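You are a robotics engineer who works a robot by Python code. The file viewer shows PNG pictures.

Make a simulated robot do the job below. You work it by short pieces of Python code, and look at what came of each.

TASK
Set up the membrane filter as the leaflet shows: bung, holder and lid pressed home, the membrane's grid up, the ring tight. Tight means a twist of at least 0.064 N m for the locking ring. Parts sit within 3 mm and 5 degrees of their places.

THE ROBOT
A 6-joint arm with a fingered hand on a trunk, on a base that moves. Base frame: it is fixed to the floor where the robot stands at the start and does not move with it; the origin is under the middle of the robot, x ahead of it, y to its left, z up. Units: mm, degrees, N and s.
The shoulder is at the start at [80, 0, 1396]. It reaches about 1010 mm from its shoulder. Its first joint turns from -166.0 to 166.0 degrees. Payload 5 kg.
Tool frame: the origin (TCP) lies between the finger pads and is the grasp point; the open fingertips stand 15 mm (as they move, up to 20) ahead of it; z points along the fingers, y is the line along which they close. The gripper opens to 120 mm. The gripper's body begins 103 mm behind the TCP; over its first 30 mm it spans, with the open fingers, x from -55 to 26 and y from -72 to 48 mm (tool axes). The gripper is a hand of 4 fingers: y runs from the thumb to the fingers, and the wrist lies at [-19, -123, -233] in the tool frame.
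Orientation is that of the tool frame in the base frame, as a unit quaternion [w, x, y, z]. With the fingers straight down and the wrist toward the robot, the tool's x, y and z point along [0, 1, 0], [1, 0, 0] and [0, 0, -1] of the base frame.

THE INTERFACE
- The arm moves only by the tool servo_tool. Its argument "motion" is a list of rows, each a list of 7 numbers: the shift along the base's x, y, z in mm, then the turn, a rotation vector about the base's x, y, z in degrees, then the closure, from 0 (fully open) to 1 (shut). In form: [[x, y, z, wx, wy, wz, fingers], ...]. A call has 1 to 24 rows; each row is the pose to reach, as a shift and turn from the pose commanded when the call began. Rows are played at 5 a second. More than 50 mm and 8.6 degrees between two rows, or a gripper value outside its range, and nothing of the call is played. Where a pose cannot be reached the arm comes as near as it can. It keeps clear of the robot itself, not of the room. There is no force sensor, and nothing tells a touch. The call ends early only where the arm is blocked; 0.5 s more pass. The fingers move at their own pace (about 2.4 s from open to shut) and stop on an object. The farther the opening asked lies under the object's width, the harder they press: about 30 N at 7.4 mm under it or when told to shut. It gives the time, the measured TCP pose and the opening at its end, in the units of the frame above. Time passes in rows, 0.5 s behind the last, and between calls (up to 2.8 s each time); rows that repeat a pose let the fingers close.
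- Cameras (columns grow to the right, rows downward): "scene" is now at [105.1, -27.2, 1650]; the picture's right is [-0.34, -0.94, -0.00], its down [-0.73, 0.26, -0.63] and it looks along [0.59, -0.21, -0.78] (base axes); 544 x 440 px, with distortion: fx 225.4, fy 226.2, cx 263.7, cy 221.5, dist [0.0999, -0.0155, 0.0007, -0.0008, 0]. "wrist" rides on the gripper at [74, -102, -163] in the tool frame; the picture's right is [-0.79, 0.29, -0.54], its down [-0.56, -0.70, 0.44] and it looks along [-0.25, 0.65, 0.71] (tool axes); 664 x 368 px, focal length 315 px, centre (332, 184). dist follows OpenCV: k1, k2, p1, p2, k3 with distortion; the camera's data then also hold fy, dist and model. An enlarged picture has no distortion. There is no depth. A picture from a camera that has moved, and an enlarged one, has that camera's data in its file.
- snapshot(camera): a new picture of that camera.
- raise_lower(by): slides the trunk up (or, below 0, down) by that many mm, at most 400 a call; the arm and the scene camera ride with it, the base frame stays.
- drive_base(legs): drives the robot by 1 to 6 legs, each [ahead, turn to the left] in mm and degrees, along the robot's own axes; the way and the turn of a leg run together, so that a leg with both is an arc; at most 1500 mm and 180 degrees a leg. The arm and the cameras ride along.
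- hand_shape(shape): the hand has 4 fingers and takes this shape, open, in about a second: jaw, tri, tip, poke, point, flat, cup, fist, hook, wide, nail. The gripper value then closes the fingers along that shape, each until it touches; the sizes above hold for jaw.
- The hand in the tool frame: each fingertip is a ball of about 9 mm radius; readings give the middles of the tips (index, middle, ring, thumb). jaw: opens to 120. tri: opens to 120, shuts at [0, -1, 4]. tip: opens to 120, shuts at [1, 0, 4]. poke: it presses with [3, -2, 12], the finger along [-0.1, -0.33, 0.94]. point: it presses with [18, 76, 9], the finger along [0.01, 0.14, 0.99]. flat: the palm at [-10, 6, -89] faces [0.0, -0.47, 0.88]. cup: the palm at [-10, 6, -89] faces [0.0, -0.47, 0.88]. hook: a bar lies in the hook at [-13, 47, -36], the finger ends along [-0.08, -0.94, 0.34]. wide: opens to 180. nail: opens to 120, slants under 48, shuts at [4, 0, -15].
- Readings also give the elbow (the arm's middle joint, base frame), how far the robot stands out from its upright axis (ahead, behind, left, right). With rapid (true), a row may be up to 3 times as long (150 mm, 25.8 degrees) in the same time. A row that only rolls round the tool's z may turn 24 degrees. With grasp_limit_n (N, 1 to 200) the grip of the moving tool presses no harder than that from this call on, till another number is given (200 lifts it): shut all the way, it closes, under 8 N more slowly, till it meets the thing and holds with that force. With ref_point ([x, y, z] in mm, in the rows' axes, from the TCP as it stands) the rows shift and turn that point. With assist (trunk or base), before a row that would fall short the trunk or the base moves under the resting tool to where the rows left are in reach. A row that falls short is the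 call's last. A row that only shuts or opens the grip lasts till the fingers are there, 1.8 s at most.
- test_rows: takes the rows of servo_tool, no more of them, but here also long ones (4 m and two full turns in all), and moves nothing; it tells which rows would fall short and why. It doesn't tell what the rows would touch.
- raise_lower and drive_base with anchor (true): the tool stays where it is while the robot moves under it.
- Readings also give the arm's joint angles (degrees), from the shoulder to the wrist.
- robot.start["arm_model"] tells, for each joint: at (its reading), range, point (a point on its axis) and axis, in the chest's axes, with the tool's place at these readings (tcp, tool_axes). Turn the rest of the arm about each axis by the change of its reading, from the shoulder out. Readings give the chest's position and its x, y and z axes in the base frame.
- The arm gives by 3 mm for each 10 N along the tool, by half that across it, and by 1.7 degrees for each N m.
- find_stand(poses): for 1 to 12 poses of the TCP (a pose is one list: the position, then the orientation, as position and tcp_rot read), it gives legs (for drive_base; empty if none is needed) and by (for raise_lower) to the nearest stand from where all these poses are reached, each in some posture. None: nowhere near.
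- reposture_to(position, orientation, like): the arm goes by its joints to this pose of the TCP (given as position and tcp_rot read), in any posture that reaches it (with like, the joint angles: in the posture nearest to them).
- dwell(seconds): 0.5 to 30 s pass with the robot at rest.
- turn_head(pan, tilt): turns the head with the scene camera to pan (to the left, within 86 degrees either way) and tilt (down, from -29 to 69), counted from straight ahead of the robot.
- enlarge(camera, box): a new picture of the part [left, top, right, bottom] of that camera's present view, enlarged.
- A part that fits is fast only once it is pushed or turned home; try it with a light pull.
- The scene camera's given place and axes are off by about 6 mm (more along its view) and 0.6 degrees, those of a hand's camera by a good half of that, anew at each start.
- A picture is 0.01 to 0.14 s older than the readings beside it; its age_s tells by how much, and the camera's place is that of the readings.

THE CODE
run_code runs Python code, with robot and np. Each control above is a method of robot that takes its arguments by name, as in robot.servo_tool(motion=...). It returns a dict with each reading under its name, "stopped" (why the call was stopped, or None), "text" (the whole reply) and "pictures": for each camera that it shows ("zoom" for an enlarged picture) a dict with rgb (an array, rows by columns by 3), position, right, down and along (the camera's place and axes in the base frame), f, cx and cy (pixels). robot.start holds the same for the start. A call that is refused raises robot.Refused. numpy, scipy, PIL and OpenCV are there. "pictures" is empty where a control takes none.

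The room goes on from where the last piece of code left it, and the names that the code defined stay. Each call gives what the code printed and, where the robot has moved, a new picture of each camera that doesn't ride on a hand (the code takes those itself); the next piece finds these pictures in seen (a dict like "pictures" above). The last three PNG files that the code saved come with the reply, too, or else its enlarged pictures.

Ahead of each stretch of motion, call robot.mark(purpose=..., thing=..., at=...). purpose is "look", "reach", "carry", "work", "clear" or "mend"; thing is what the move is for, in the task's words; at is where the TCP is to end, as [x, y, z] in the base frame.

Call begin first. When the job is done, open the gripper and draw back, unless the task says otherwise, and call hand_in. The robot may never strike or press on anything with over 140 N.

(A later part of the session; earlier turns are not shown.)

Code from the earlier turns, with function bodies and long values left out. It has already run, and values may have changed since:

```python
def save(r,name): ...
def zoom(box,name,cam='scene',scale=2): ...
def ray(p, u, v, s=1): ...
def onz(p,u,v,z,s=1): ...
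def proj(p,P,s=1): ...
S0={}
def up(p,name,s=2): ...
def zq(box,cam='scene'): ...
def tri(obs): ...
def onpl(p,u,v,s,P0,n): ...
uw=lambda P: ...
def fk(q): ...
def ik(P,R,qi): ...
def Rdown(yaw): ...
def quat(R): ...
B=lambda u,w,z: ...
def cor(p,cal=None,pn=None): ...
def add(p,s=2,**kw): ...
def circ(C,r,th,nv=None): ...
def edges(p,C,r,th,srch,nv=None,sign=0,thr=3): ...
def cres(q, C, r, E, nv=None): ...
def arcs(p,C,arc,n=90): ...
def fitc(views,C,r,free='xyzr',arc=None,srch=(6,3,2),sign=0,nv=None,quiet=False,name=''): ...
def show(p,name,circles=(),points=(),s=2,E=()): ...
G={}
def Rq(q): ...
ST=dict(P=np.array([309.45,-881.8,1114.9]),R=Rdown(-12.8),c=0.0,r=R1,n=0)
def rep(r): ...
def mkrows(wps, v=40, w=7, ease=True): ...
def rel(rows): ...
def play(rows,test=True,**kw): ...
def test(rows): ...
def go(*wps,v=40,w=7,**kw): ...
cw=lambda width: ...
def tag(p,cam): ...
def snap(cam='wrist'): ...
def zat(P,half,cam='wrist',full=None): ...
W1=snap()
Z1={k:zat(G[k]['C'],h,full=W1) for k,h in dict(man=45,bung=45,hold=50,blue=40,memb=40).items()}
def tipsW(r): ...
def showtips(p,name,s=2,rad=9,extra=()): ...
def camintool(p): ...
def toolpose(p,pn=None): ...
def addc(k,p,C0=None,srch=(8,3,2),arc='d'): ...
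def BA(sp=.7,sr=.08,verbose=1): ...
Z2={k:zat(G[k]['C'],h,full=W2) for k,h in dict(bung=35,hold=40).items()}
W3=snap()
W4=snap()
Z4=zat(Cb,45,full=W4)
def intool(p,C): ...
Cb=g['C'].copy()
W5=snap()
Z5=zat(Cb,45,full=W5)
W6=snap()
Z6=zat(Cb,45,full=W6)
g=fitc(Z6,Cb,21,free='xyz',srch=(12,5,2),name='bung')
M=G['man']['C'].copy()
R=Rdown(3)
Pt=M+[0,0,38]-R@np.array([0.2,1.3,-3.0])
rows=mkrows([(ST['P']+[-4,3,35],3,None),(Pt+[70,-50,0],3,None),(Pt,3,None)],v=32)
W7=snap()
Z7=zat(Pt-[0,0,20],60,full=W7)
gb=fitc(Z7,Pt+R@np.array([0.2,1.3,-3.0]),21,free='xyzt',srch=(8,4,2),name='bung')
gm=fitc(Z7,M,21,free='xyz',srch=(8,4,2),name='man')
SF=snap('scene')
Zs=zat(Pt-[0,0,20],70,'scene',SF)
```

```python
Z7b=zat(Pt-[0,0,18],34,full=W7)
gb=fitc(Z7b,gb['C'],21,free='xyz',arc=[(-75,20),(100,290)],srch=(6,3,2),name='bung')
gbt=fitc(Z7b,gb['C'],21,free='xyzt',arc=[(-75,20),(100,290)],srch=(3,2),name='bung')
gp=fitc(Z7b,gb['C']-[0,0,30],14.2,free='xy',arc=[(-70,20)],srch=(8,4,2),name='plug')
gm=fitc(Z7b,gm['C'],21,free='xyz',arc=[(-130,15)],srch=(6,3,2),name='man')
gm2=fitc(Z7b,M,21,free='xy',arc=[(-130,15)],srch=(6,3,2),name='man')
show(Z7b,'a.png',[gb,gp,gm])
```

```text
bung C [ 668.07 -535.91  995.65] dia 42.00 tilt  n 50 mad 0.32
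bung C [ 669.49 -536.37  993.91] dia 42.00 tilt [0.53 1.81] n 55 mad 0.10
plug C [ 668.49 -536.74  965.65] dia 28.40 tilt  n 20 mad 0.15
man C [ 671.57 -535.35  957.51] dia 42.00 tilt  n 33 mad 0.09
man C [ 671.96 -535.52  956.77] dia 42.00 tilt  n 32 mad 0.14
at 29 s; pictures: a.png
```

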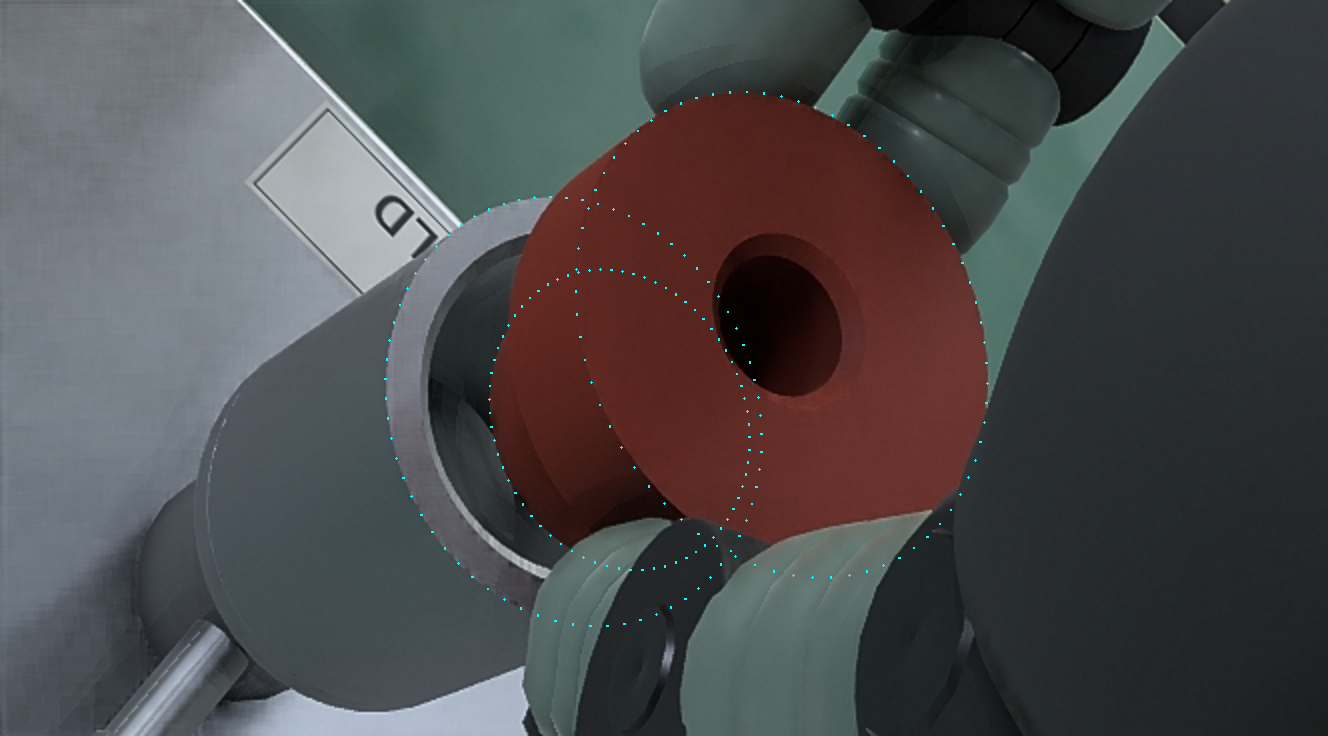

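```python
P1=ST['P']+[2.3,1.3,0]
go((P1-[0,0,3],3,None),(P1-[0,0,21],3,None),v=5)
def look(C,half,name,extra=(),tips=False):
    w=snap();z=zat(C,half,full=w)
    (showtips if tips else show)(z,name,**({'extra':extra} if tips else {'circles':extra}));return w,z
W8=snap();Z8=zat(M+[0,0,8],36,full=W8)
gb=fitc(Z8,[671.8,-535.2,973],21,free='xyzt',arc=[(-75,20),(100,290)],srch=(8,4,2),name='bung');print(intool(Z8,gb['C']))
gm=fitc(Z8,M,21,free='xy',arc=[(-70,15)],srch=(6,3,2),name='man')
show(Z8,'a.png',[gb,gm])
```

```text
t 31.0 stop None | pos [ 671.2 -535.3  970.1] err [-1.22 -0.68 -0.67] roterr [ 0.08  0.08 -0.08] w 33.3
   tips [[11.0, 24.8, 4.9], [-10.4, 25.8, 4.7], [-32.7, -8.2, -66.8], [-0.1, -29.5, 4.0]] q [33.6, 22.6, 0.0, 103.4, 27.5, -98.9, -38.4] chest z 1395.7
bung C [ 673.49 -534.08  971.27] dia 42.00 tilt [0.03 1.26] n 55 mad 0.11
[-0.14  0.89 -0.52]
man C [ 672.58 -535.24  956.77] dia 42.00 tilt  n 11 mad 0.38
at 31 s; pictures: scene, a.png
```

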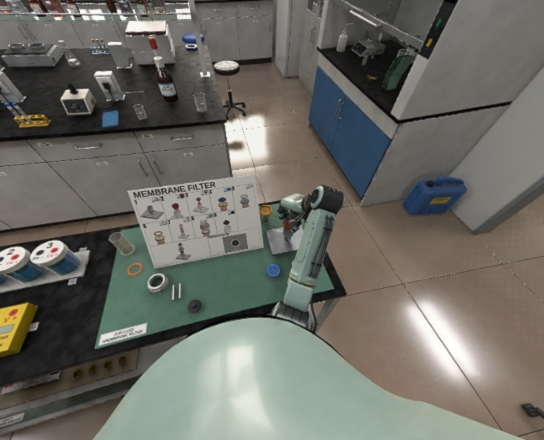

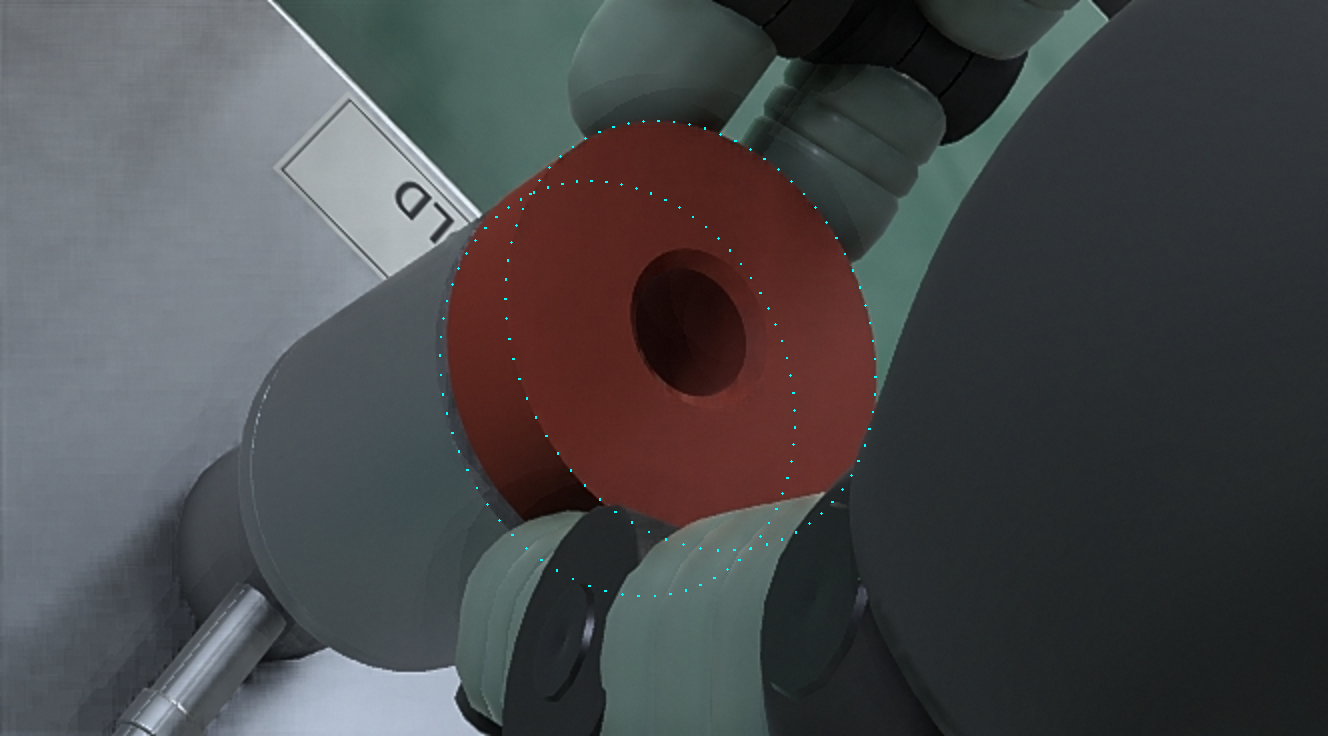

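```python
robot.mark(purpose='work',thing='bung',at=[672,-535,966])
P2=ST['P'].copy()
rows=[(P2,ST['R'],cw(29))]+[(P2-[0,0,d],ST['R'],cw(29)) for d in (2,4,6,8,10)]
play(rows,grasp_limit_n=22)
W9=snap();Z9=zat(M+[0,0,8],36,full=W9)
gb=fitc(Z9,M+[0,0,12],21,free='xyzt',arc=[(-75,20),(100,290)],srch=(12,6,2),name='bung');print(intool(Z9,gb['C']),toolpose(Z9)[0]-ST['P'])
show(Z9,'a.png',[gb])
```

```text
t 32.6 stop None | pos [ 672.  -535.   966.2] err [-0.42 -0.38  5.43] roterr [ 0.   -0.16 -0.08] w 33.7
   tips [[10.8, 22.8, 4.0], [-12.1, 24.5, 4.5], [-33.2, -5.6, -78.2], [-0.3, -27.9, 2.9]] q [33.6, 22.2, 0.0, 103.1, 27.4, -98.0, -38.8] chest z 1397.1
bung C [ 672.06 -535.99  968.71] dia 42.00 tilt [-0.08  0.21] n 53 mad 0.13
[-0.54  0.97 -2.77] [-1.34 -0.89  5.18]
at 33 s; pictures: scene, a.png
```

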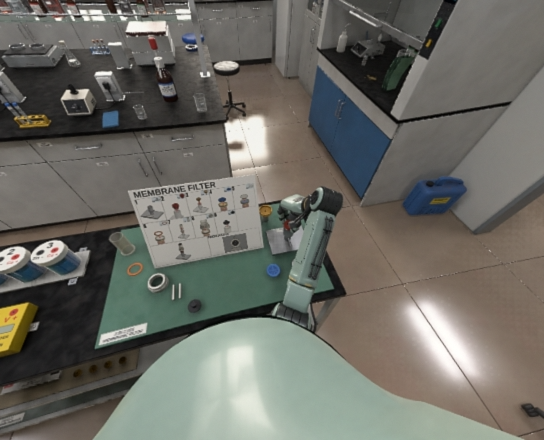

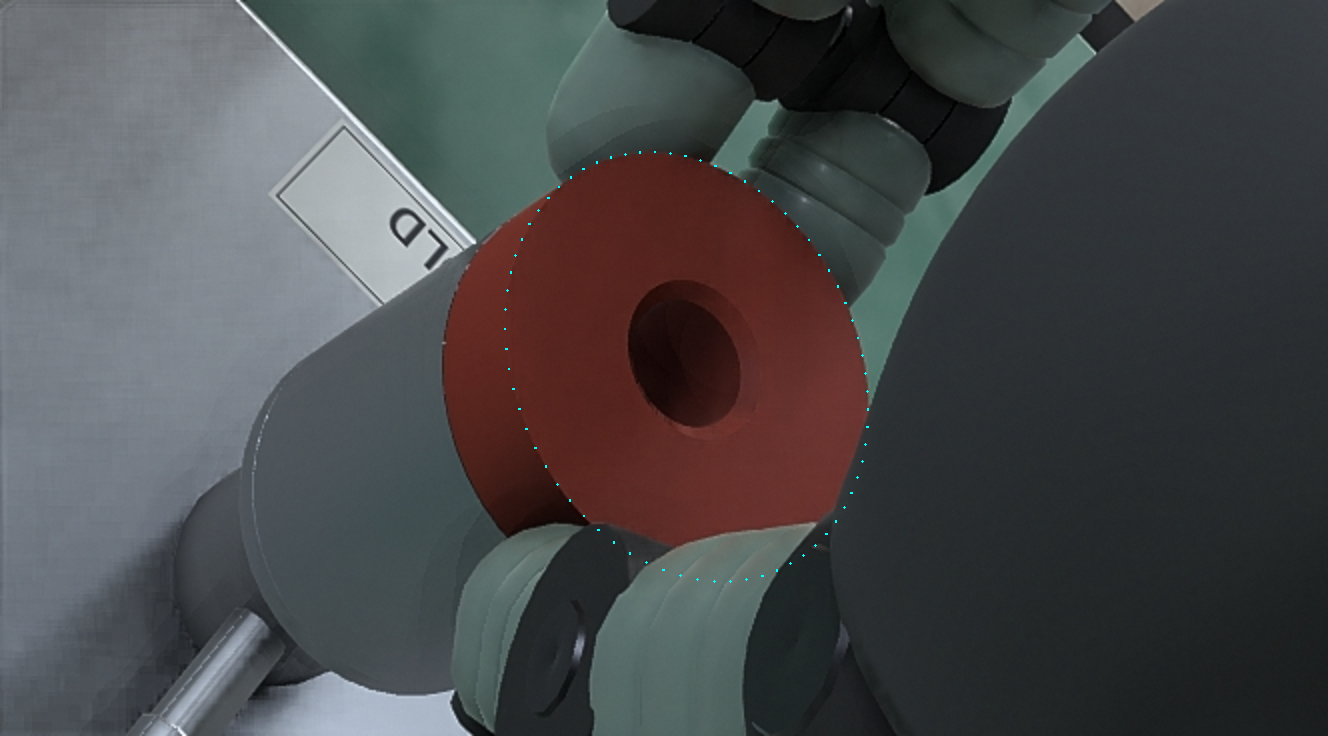

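```python
go((ST['P']+[-0.3,-0.3,10],3,None),v=4)
W10=snap();Z10=zat(M+[0,0,8],36,full=W10)
gb=fitc(Z10,M+[0,0,12],21,free='xyzt',arc=[(-75,20),(100,290)],srch=(12,6,2),name='bung');print(intool(Z10,gb['C']),toolpose(Z10)[0]-ST['P'])
show(Z10,'a.png',[gb])
```

```text
t 33.9 stop None | pos [ 671.5 -535.3  968.4] err [-0.62 -0.38 -2.37] roterr [ 0.07  0.25 -0.25] w 32.1
   tips [[10.8, 22.8, 4.0], [-12.4, 24.7, 5.0], [-33.2, -5.6, -78.2], [0.1, -27.3, 3.8]] q [33.6, 22.4, 0.0, 103.5, 27.4, -98.7, -38.4] chest z 1396.1
bung C [ 671.76 -535.94  969.05] dia 42.00 tilt [-0.15  0.33] n 56 mad 0.11
[-0.75  1.21 -0.79] [-1.6  -0.33 -2.5 ]
at 34 s; pictures: scene, a.png
```

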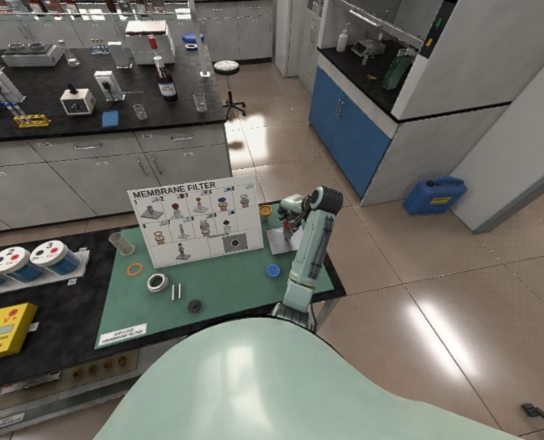

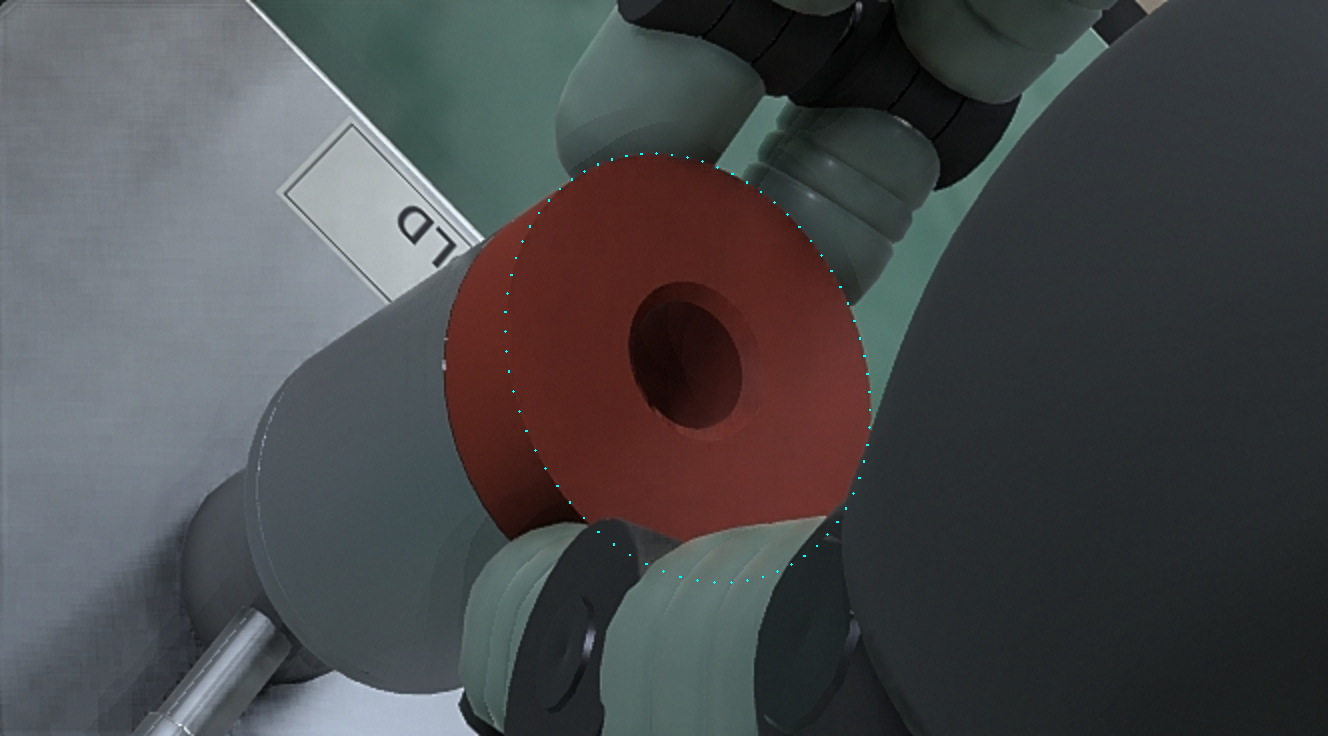

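```python
print('leaf corner',uw(onz(cor(W1),275,301,858,2)),'strut',uw(onz(cor(W3),190,117,859,2)),'holder',uw(G['hold']['C']))
TRo=tri([(cor(S0['wide']),695,92,2),(cor(Zs0:=W1),0,0,2)]) if False else None
Ch=G['hold']['C'].copy()
robot.mark(purpose='clear',thing='bung',at=[672,-535,995])
go((ST['P']-[0,0,2.5],3,cw(60)))
robot.mark(purpose='reach',thing='holder',at=[float(Ch[0]),float(Ch[1]),923])
rows=mkrows([(ST['P']+[0,0,28],3,cw(76)),([745,-520,998],3,cw(78)),([Ch[0]-.6,Ch[1],952],3,cw(78))],v=28);play(rows)
W11=snap();Z11=zat(Ch,50,full=W11)
gh=fitc(Z11,Ch,28,free='xyz',arc=[(80,280)],srch=(10,5,2),name='hold');print(intool(Z11,gh['C']),toolpose(Z11)[0]-ST['P'])
showtips(Z11,'a.png',extra=[gh]);up(W11,'b.png')
SF=snap('scene');Zs=zat(np.array(ST['P'])+[-40,0,60],130,'scene',SF);showtips(Zs,'c.png')
```

```text
leaf corner [ 756.15 -276.19  858.  ] strut [ 936.35 -197.02  859.  ] holder [ 896.51 -320.49  926.84]
t 34.6 stop None | pos [ 672.1 -534.7  968.9] err [-0.02  0.22  0.63] roterr [-0.08  0.08 -0.  ] w 36.3
   tips [[12.0, 24.9, 3.9], [-11.8, 26.1, 5.8], [-33.2, -5.6, -78.2], [-0.1, -31.3, 3.8]] q [33.5, 22.4, 0.0, 103.5, 27.4, -98.7, -38.4] chest z 1396.2
t 36.7 stop None | pos [ 809.5 -501.1  952.6] err [-0.05 -1.01  0.6 ] roterr [0.07 0.25 0.08] w 76.4
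   tips [[11.3, 48.4, 4.6], [-11.3, 47.8, 4.6], [-32.5, -8.1, -65.2], [0.0, -49.1, 3.8]] q [21.1, 32.4, 0.0, 83.4, 21.2, -85.4, -32.9] chest z 1396.1
hold C [ 812.38 -501.91  920.53] dia 56.00 tilt  n 38 mad 0.40
[-1.46  3.48 32.15] [-0.58 -0.55  0.7 ]
at 37 s; pictures: scene, a.png, b.png, c.png
```

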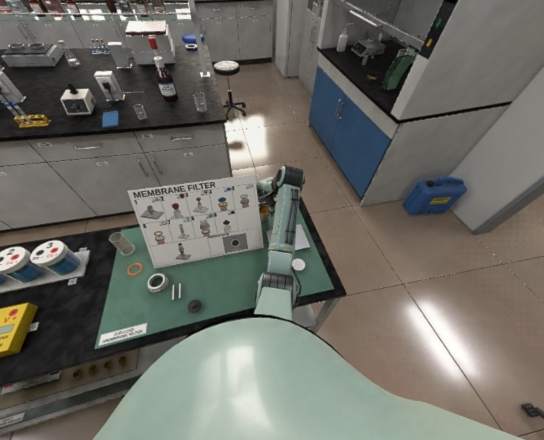

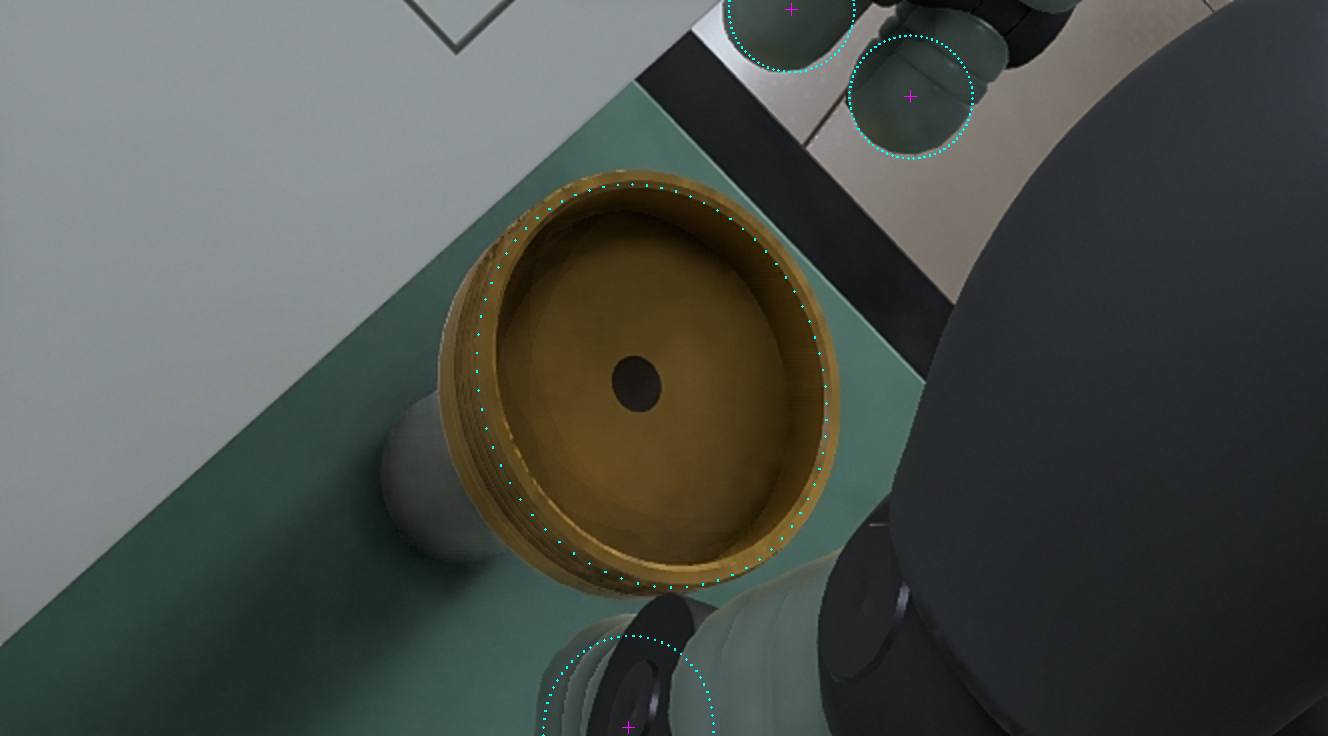

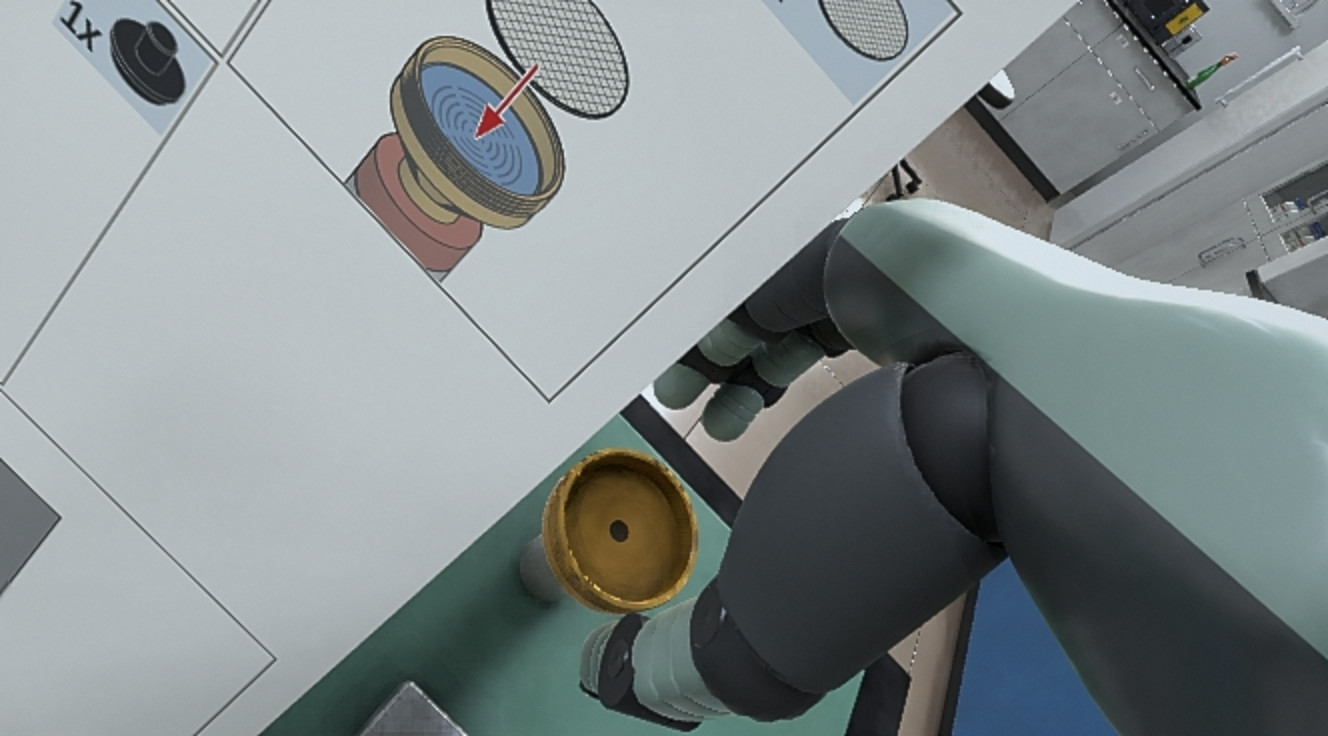

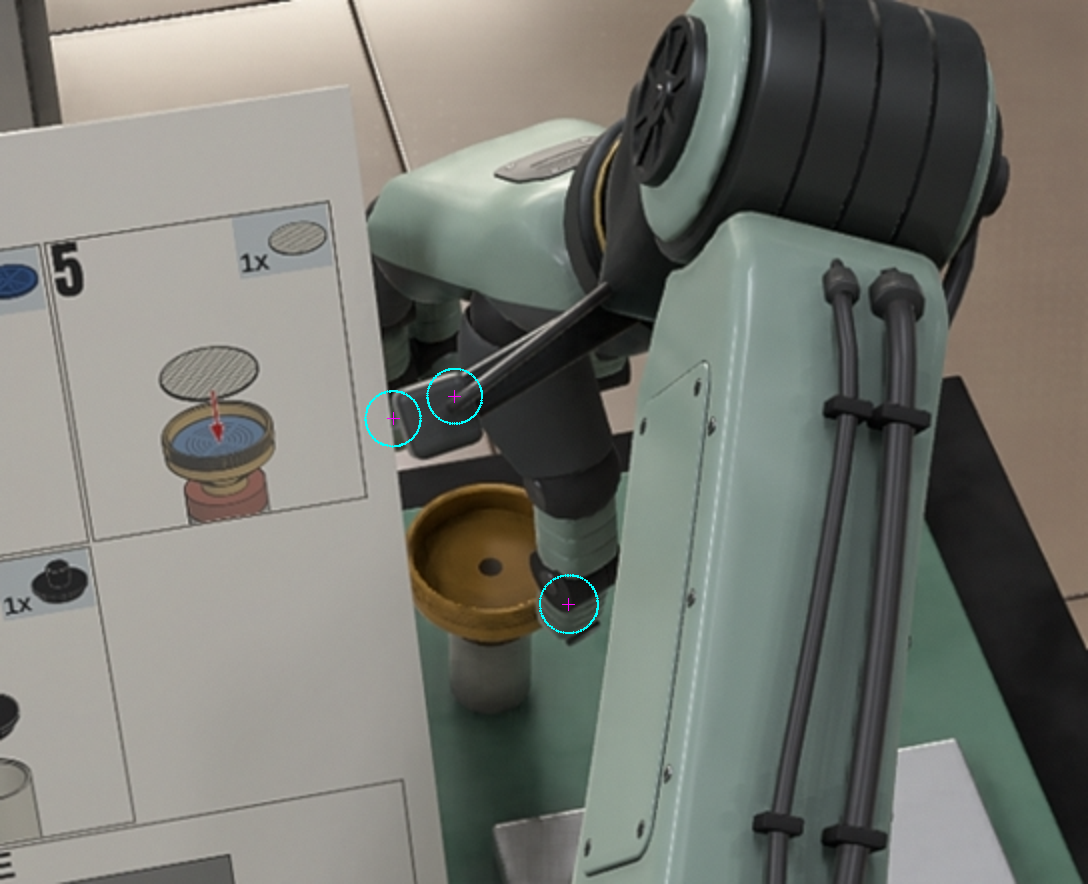

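```python
gh0=fitc(Z2['hold'],Ch-[0,0,10],3.5,free='zr',srch=(6,3,2),name='hole ref')
gho=fitc(Z11,Ch-[0,0,10],gh0['r'],free='xy',srch=(10,5,2),name='hole')
gh=fitc(Z11,gho['C']+[0,0,10],28,free='xyz',arc=[(80,280)],srch=(3,2,2),name='hold');print(intool(Z11,gh['C']))
fitc(Z1['hold'],Ch-[0,0,15],28,free='z',arc=[(-60,60)],srch=(10,4,2),name='wall bottom')
show(Z11,'a.png',[gh,gho])
Zl=zoom([385,0,480,60],'b.png','wrist')
```

```text
hole ref C [ 810.15 -500.09  918.  ] dia 7.86 tilt  n 90 mad 0.50
hole C [ 811.06 -500.25  916.84] dia 7.86 tilt  n 90 mad 0.07
hold C [ 810.61 -499.95  927.41] dia 56.00 tilt  n 49 mad 0.11
[ 0.6   1.79 25.28]
wall bottom C [ 810.15 -500.09  913.04] dia 56.00 tilt  n 31 mad 0.14
at 37 s; pictures: a.png, b.png
```

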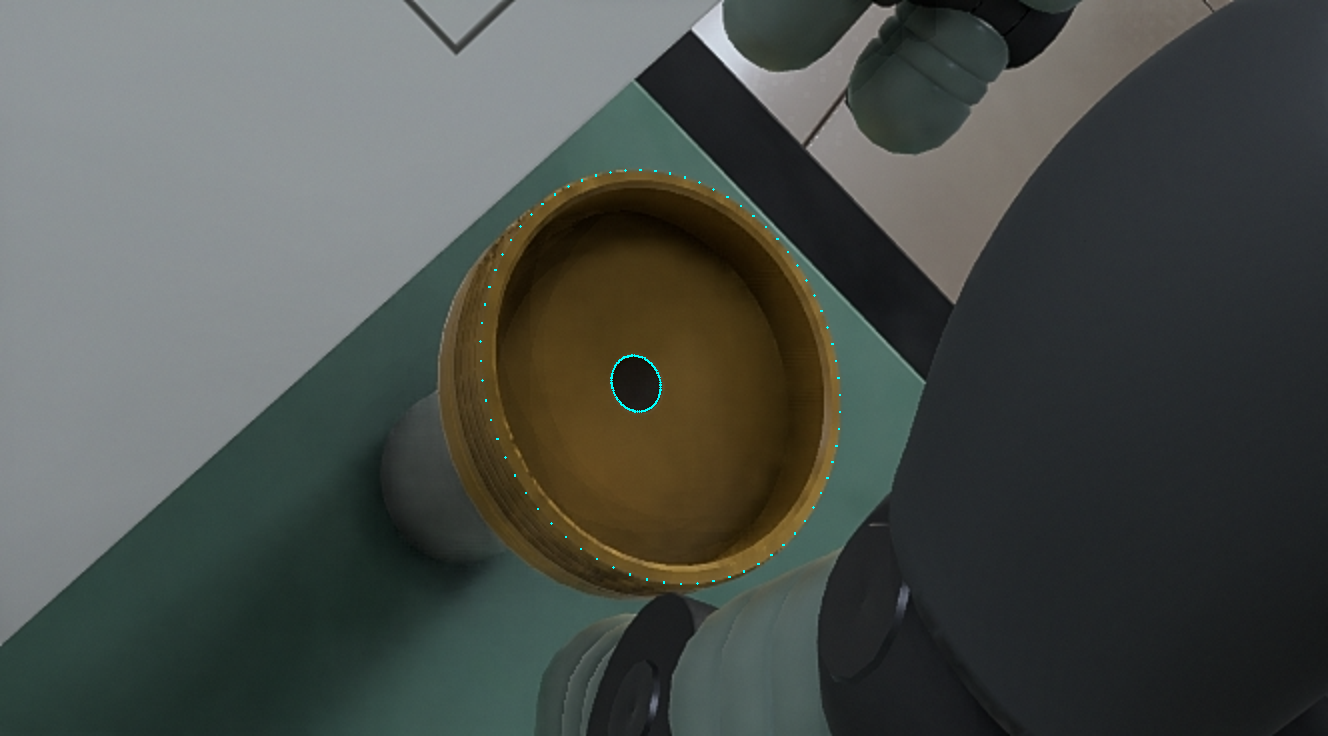

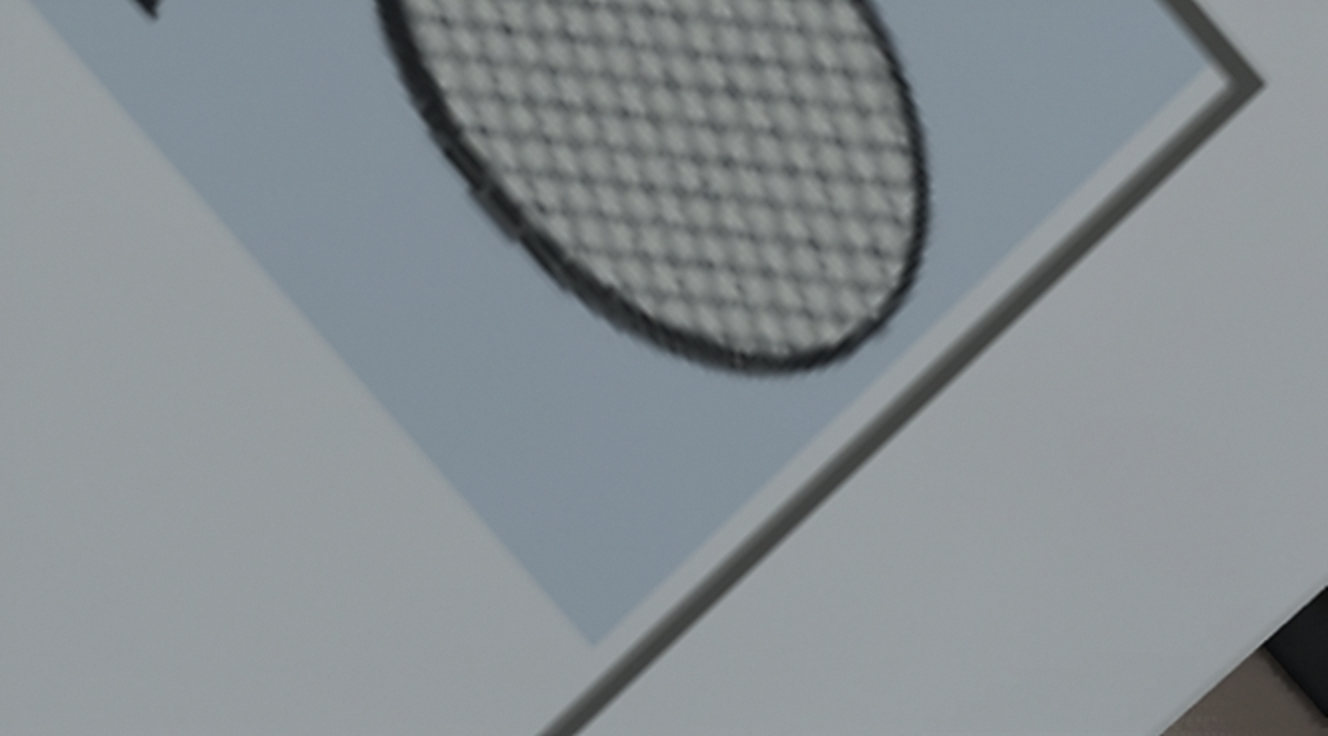

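```python
def toolmove(d): return ST['P']+ST['R']@np.array(d,float)
go((toolmove([0.6,0.8,27.3]),3,cw(68)),v=12)
go((None,None,cw(49)),grasp_limit_n=9)
W12=snap();Z12=zat(Ch,50,full=W12)
gho=fitc(Z12,Ch-[0,0,10],3.93,free='xy',srch=(14,5,2),name='hole')
gh=fitc(Z12,gho['C']+[0,0,10],28,free='xyz',arc=[(80,280)],srch=(3,2,2),name='hold');print(intool(Z12,gh['C']))
showtips(Z12,'a.png',extra=[gh,gho])
```

```text
t 37.9 stop None | pos [ 810.2 -500.6  923.1] err [-0.12 -1.15 -1.6 ] roterr [-0.    0.16 -0.  ] w 67.5
   tips [[11.1, 43.2, 4.9], [-10.9, 42.3, 3.8], [-33.6, -8.3, -65.7], [-0.5, -43.9, 4.4]] q [21.1, 31.1, 0.0, 80.7, 21.4, -81.5, -34.3] chest z 1396.1
t 39.4 stop None | pos [ 810.2 -500.6  923. ] err [-0.12 -1.15 -1.7 ] roterr [-0.    0.16 -0.  ] w 50.1
   tips [[11.1, 33.1, 4.9], [-11.2, 32.7, 3.9], [-33.2, -8.0, -71.9], [-0.8, -35.1, 3.6]] q [21.1, 31.1, 0.0, 80.7, 21.4, -81.5, -34.3] chest z 1396.1
hole C [ 810.35 -500.85  916.84] dia 7.86 tilt  n 90 mad 0.07
hold C [ 810.   -500.55  927.06] dia 56.00 tilt  n 30 mad 0.08
[ 0.16  1.68 -3.26]
at 39 s; pictures: scene, a.png
```

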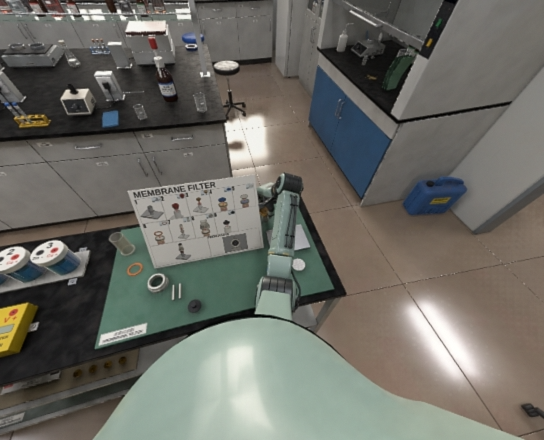

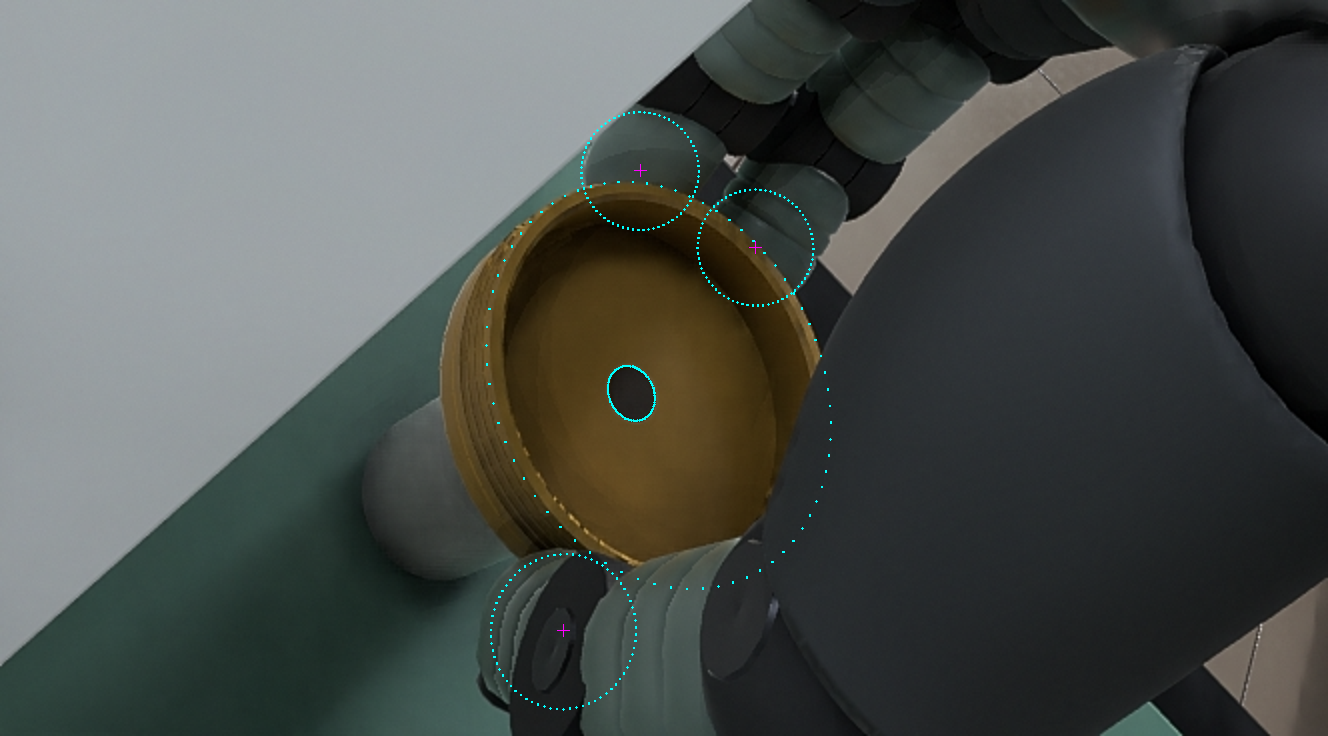

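```python
Pt=np.array([671.7,-535.8,1046.])-Rdown(3)@np.array([0.16,1.6,-3.2])+[0.5,0.4,0]
robot.mark(purpose='carry',thing='holder',at=[670.5,-535.5,996])
rows=mkrows([(ST['P']+[0,0,52],3,None)],v=14)
rows=rows[:-1]
P0=ST['P'].copy();ST['P']=rows[-1][0].copy()
rows2=mkrows([(P0+[0,0,54],3,None),(P0+[-35,-12,100],3,None),(Pt+[40,10,0],3,None),(Pt,3,None)],v=28);ST['P']=P0
rows=rows+rows2;test(rows);play(rows)
W13=snap();Z13=zat(Pt-[0,0,35],62,full=W13)
Cp=toolpose(Z13)[0]+Rdown(3)@np.array([0.16,1.6,-3.2])
gho=fitc(Z13,Cp-[0,0,10],3.93,free='xy',srch=(14,5,2),name='hole')
gh=fitc(Z13,gho['C']+[0,0,10],28,free='xyzt',arc=[(80,290)],srch=(3,2,2),name='hold');print(intool(Z13,gh['C']))
gb=fitc(Z13,M+[0,0,12],21,free='xyz',arc=[(-130,30)],srch=(10,5,2),name='bung')
showtips(Z13,'a.png',extra=[gh,gho,gb])
SF=snap('scene');Zs=zat(Pt-[0,0,40],70,'scene',SF);showtips(Zs,'b.png',extra=[gb,gh])
```

```text
12 every row is in reach
fingertips at the last pose, as now bent (base frame): [[703.0, -523.0, 1038.0], [704.0, -545.0, 1039.0], [664.0, -569.0, 1115.0], [635.0, -538.0, 1040.0]]
t 42.3 stop None | pos [ 671.6 -536.1 1041.2] err [ 0.99 -0.46 -1.6 ] roterr [ 0.  0. -0.] w 49.2
   tips [[11.1, 33.1, 4.9], [-11.7, 33.3, 4.2], [-32.8, -4.3, -76.0], [0.2, -36.1, 4.2]] q [33.7, 28.3, 0.0, 108.0, 28.8, -108.0, -33.5] chest z 1396.1
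hole C [ 671.51 -535.8  1035.83] dia 7.86 tilt  n 90 mad 0.05
hold C [ 684.07 -540.83 1031.85] dia 56.00 tilt [2.71 4.43] n 36 mad 0.09
[-5.58 13.27 10.79]
bung C [ 671.43 -535.55  969.01] dia 42.00 tilt  n 39 mad 0.06
at 42 s; pictures: scene, a.png, b.png
```

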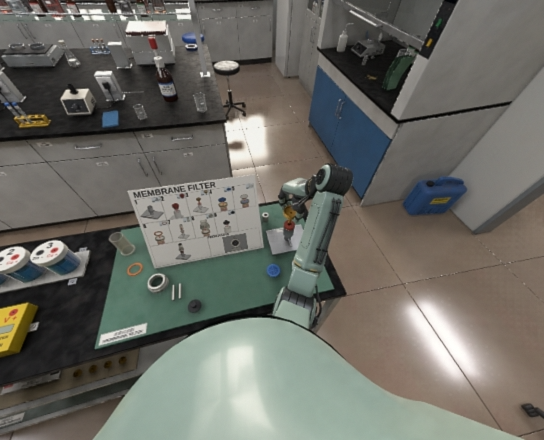

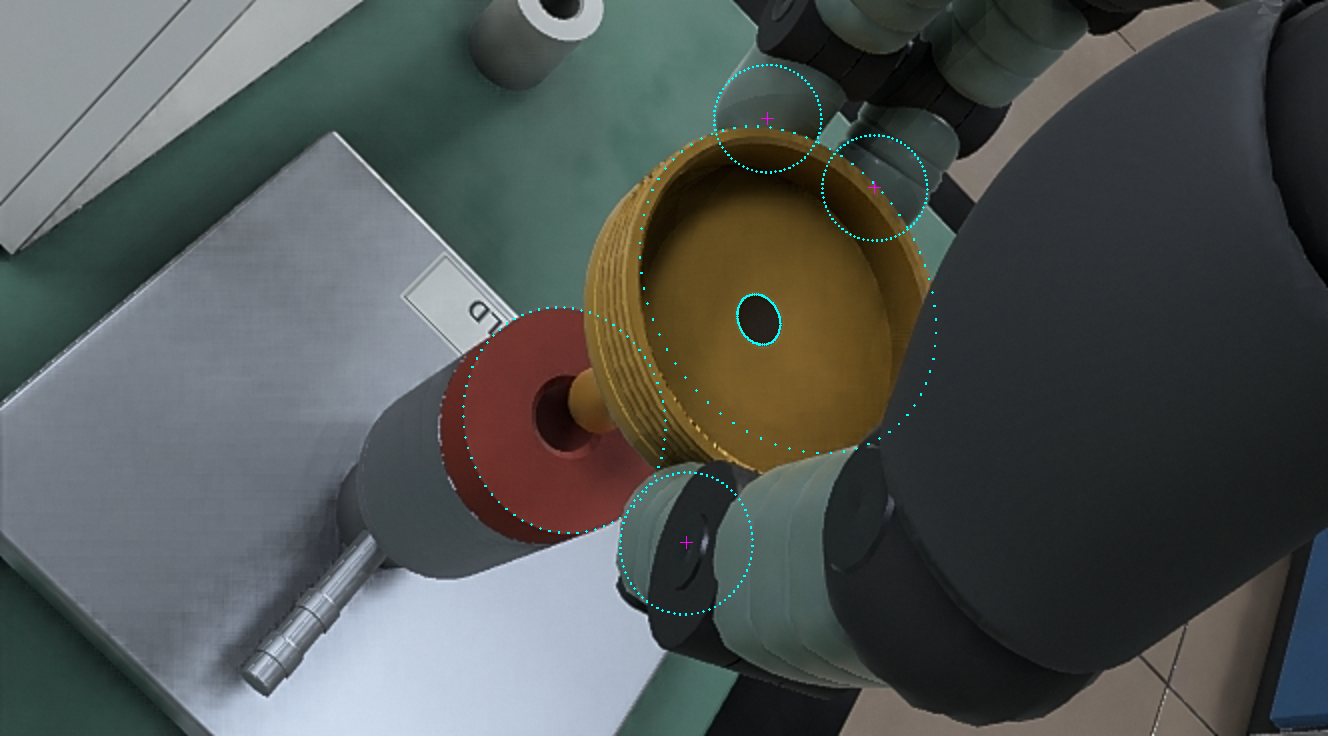

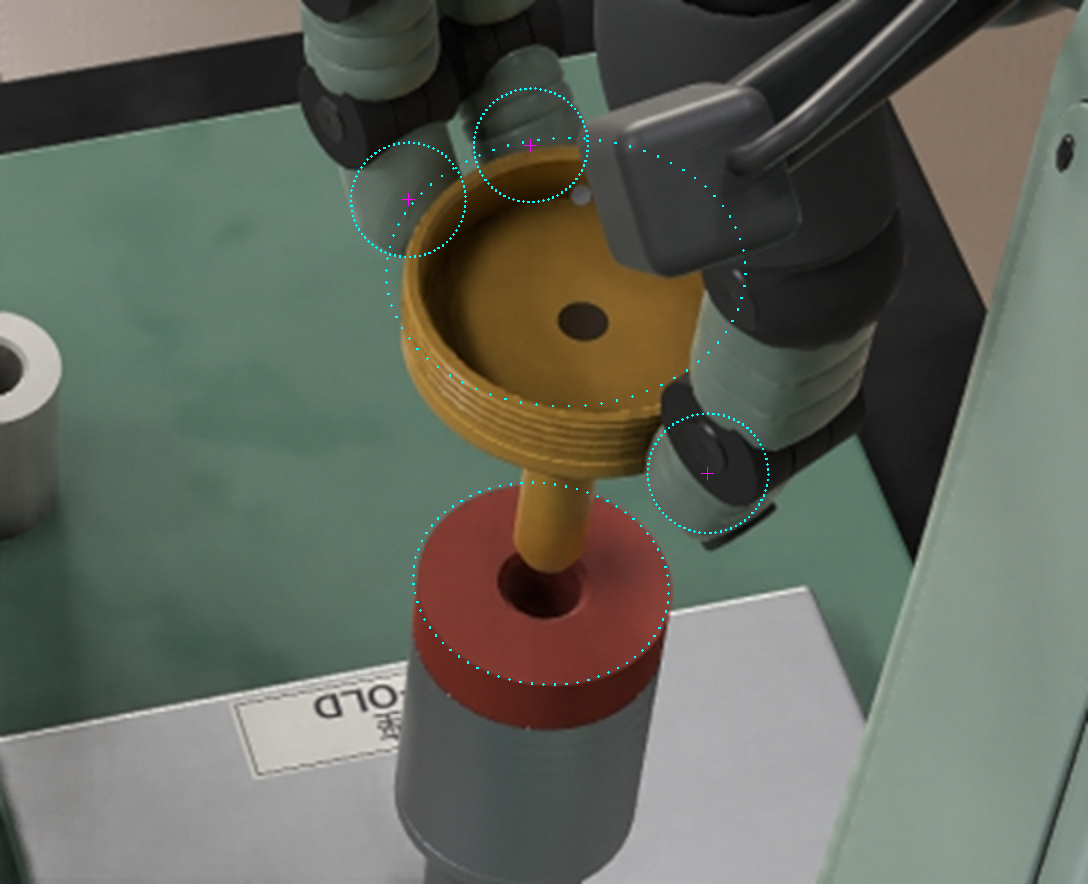

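```python
Za=zat(M+[0,0,22],20,full=W13);Zb=zat(M+[0,0,25],25,'scene',SF)
gs=fitc(Zb,M+[0,0,12],21,free='xy',arc=[(-140,140)],srch=(6,3,2),name='bung scene')
A=gho['C'].copy();A2=A+np.r_[gs['C'][:2]-gb['C'][:2],0]
fitc(Zs,A,3.93,free='xy',srch=(14,5,2),name='hole scene');print(A2)
def stem(A): return [([A[0],A[1],z],r) for z,r in ((980,4.5),(984,5.75),(998,5.75))]
show(Za,'a.png',stem(A)+[(gb['C'],7.5)]);show(Zb,'b.png',stem(A2)+[(gs['C'],7.5)])
```

```text
bung scene C [ 671.18 -536.12  968.77] dia 42.00 tilt  n 68 mad 0.23
hole scene C [ 670.77 -536.08 1035.83] dia 7.86 tilt  n 90 mad 0.06
[ 671.26 -536.37 1035.83]
at 42 s; pictures: a.png, b.png
```

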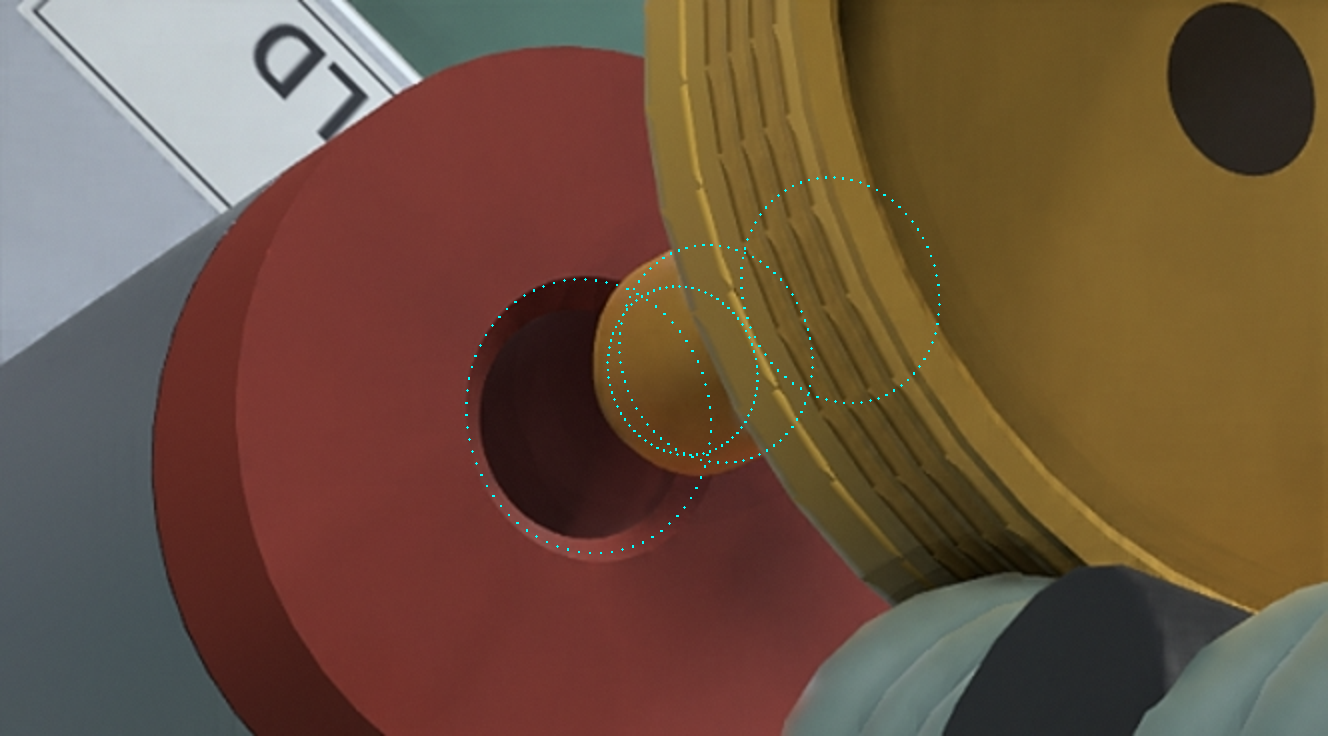

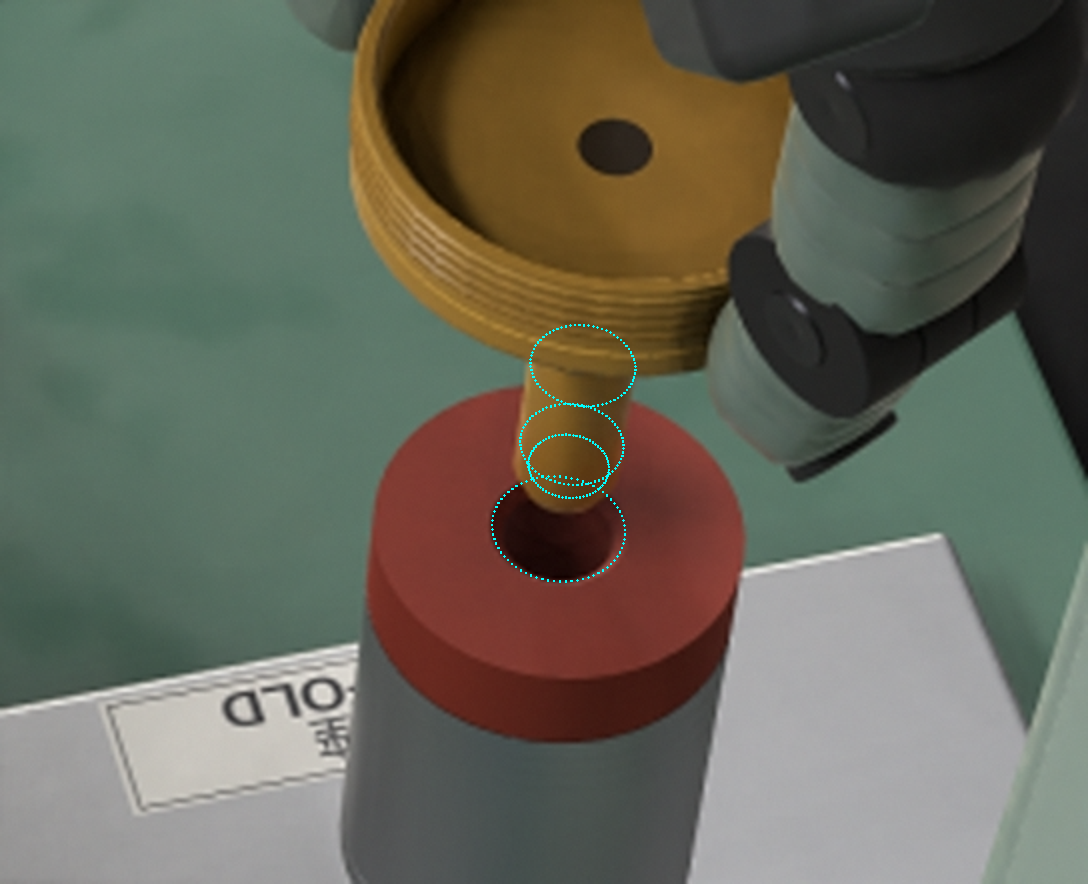

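```python
Zc=zat([810.2,-500.1,890],35,full=W13);Zd=zat([810.2,-500.1,890],35,'scene',SF)
gt=fitc([Zc],[810.2,-500.1,896],13,free='zr',srch=(14,6,2),name='stand top');gt=fitc([Zd],gt['C'],gt['r'],free='zr',srch=(6,2),name='stand top')
drop=1046-(968.9+926.9-gt['C'][2]);print('travel to home',drop)
P1=ST['P']+[0,0.2,0]
go((P1-[0,0,4],3,None),(P1-[0,0,drop-3],3,None),v=7)
W14=snap();Z14=zat(M+[0,0,30],50,full=W14)
Cp=toolpose(Z14)[0]+Rdown(3)@np.array([0.16,1.6,-3.2])
gho=fitc(Z14,Cp-[0,0,10],3.93,free='xy',srch=(14,5,2),name='hole');print(toolpose(Z14)[0]-ST['P'])
showtips(Z14,'a.png',extra=[gho])
SF=snap('scene');Zs=zat(M+[0,0,25],45,'scene',SF);show(Zs,'b.png')
```

```text
stand top C [ 810.2  -500.1   893.12] dia 28.03 tilt  n 90 mad 0.72
stand top C [ 810.2  -500.1   892.41] dia 28.07 tilt  n 89 mad 0.50
travel to home 42.611790219042405
t 44.2 stop None | pos [ 671.2 -535.7 1003.8] err [ 0.59 -0.26  0.61] roterr [-0.    0.16 -0.  ] w 48.5
   tips [[11.1, 33.1, 4.9], [-12.3, 32.9, 5.4], [-33.1, -8.4, -66.2], [-0.5, -34.1, 3.1]] q [33.7, 25.0, 0.0, 105.8, 28.0, -103.2, -36.2] chest z 1396.1
hole C [ 670.69 -534.39  996.38] dia 7.86 tilt  n 19 mad 0.60
[-0.5   1.15 -0.01]
at 44 s; pictures: scene, a.png, b.png
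```

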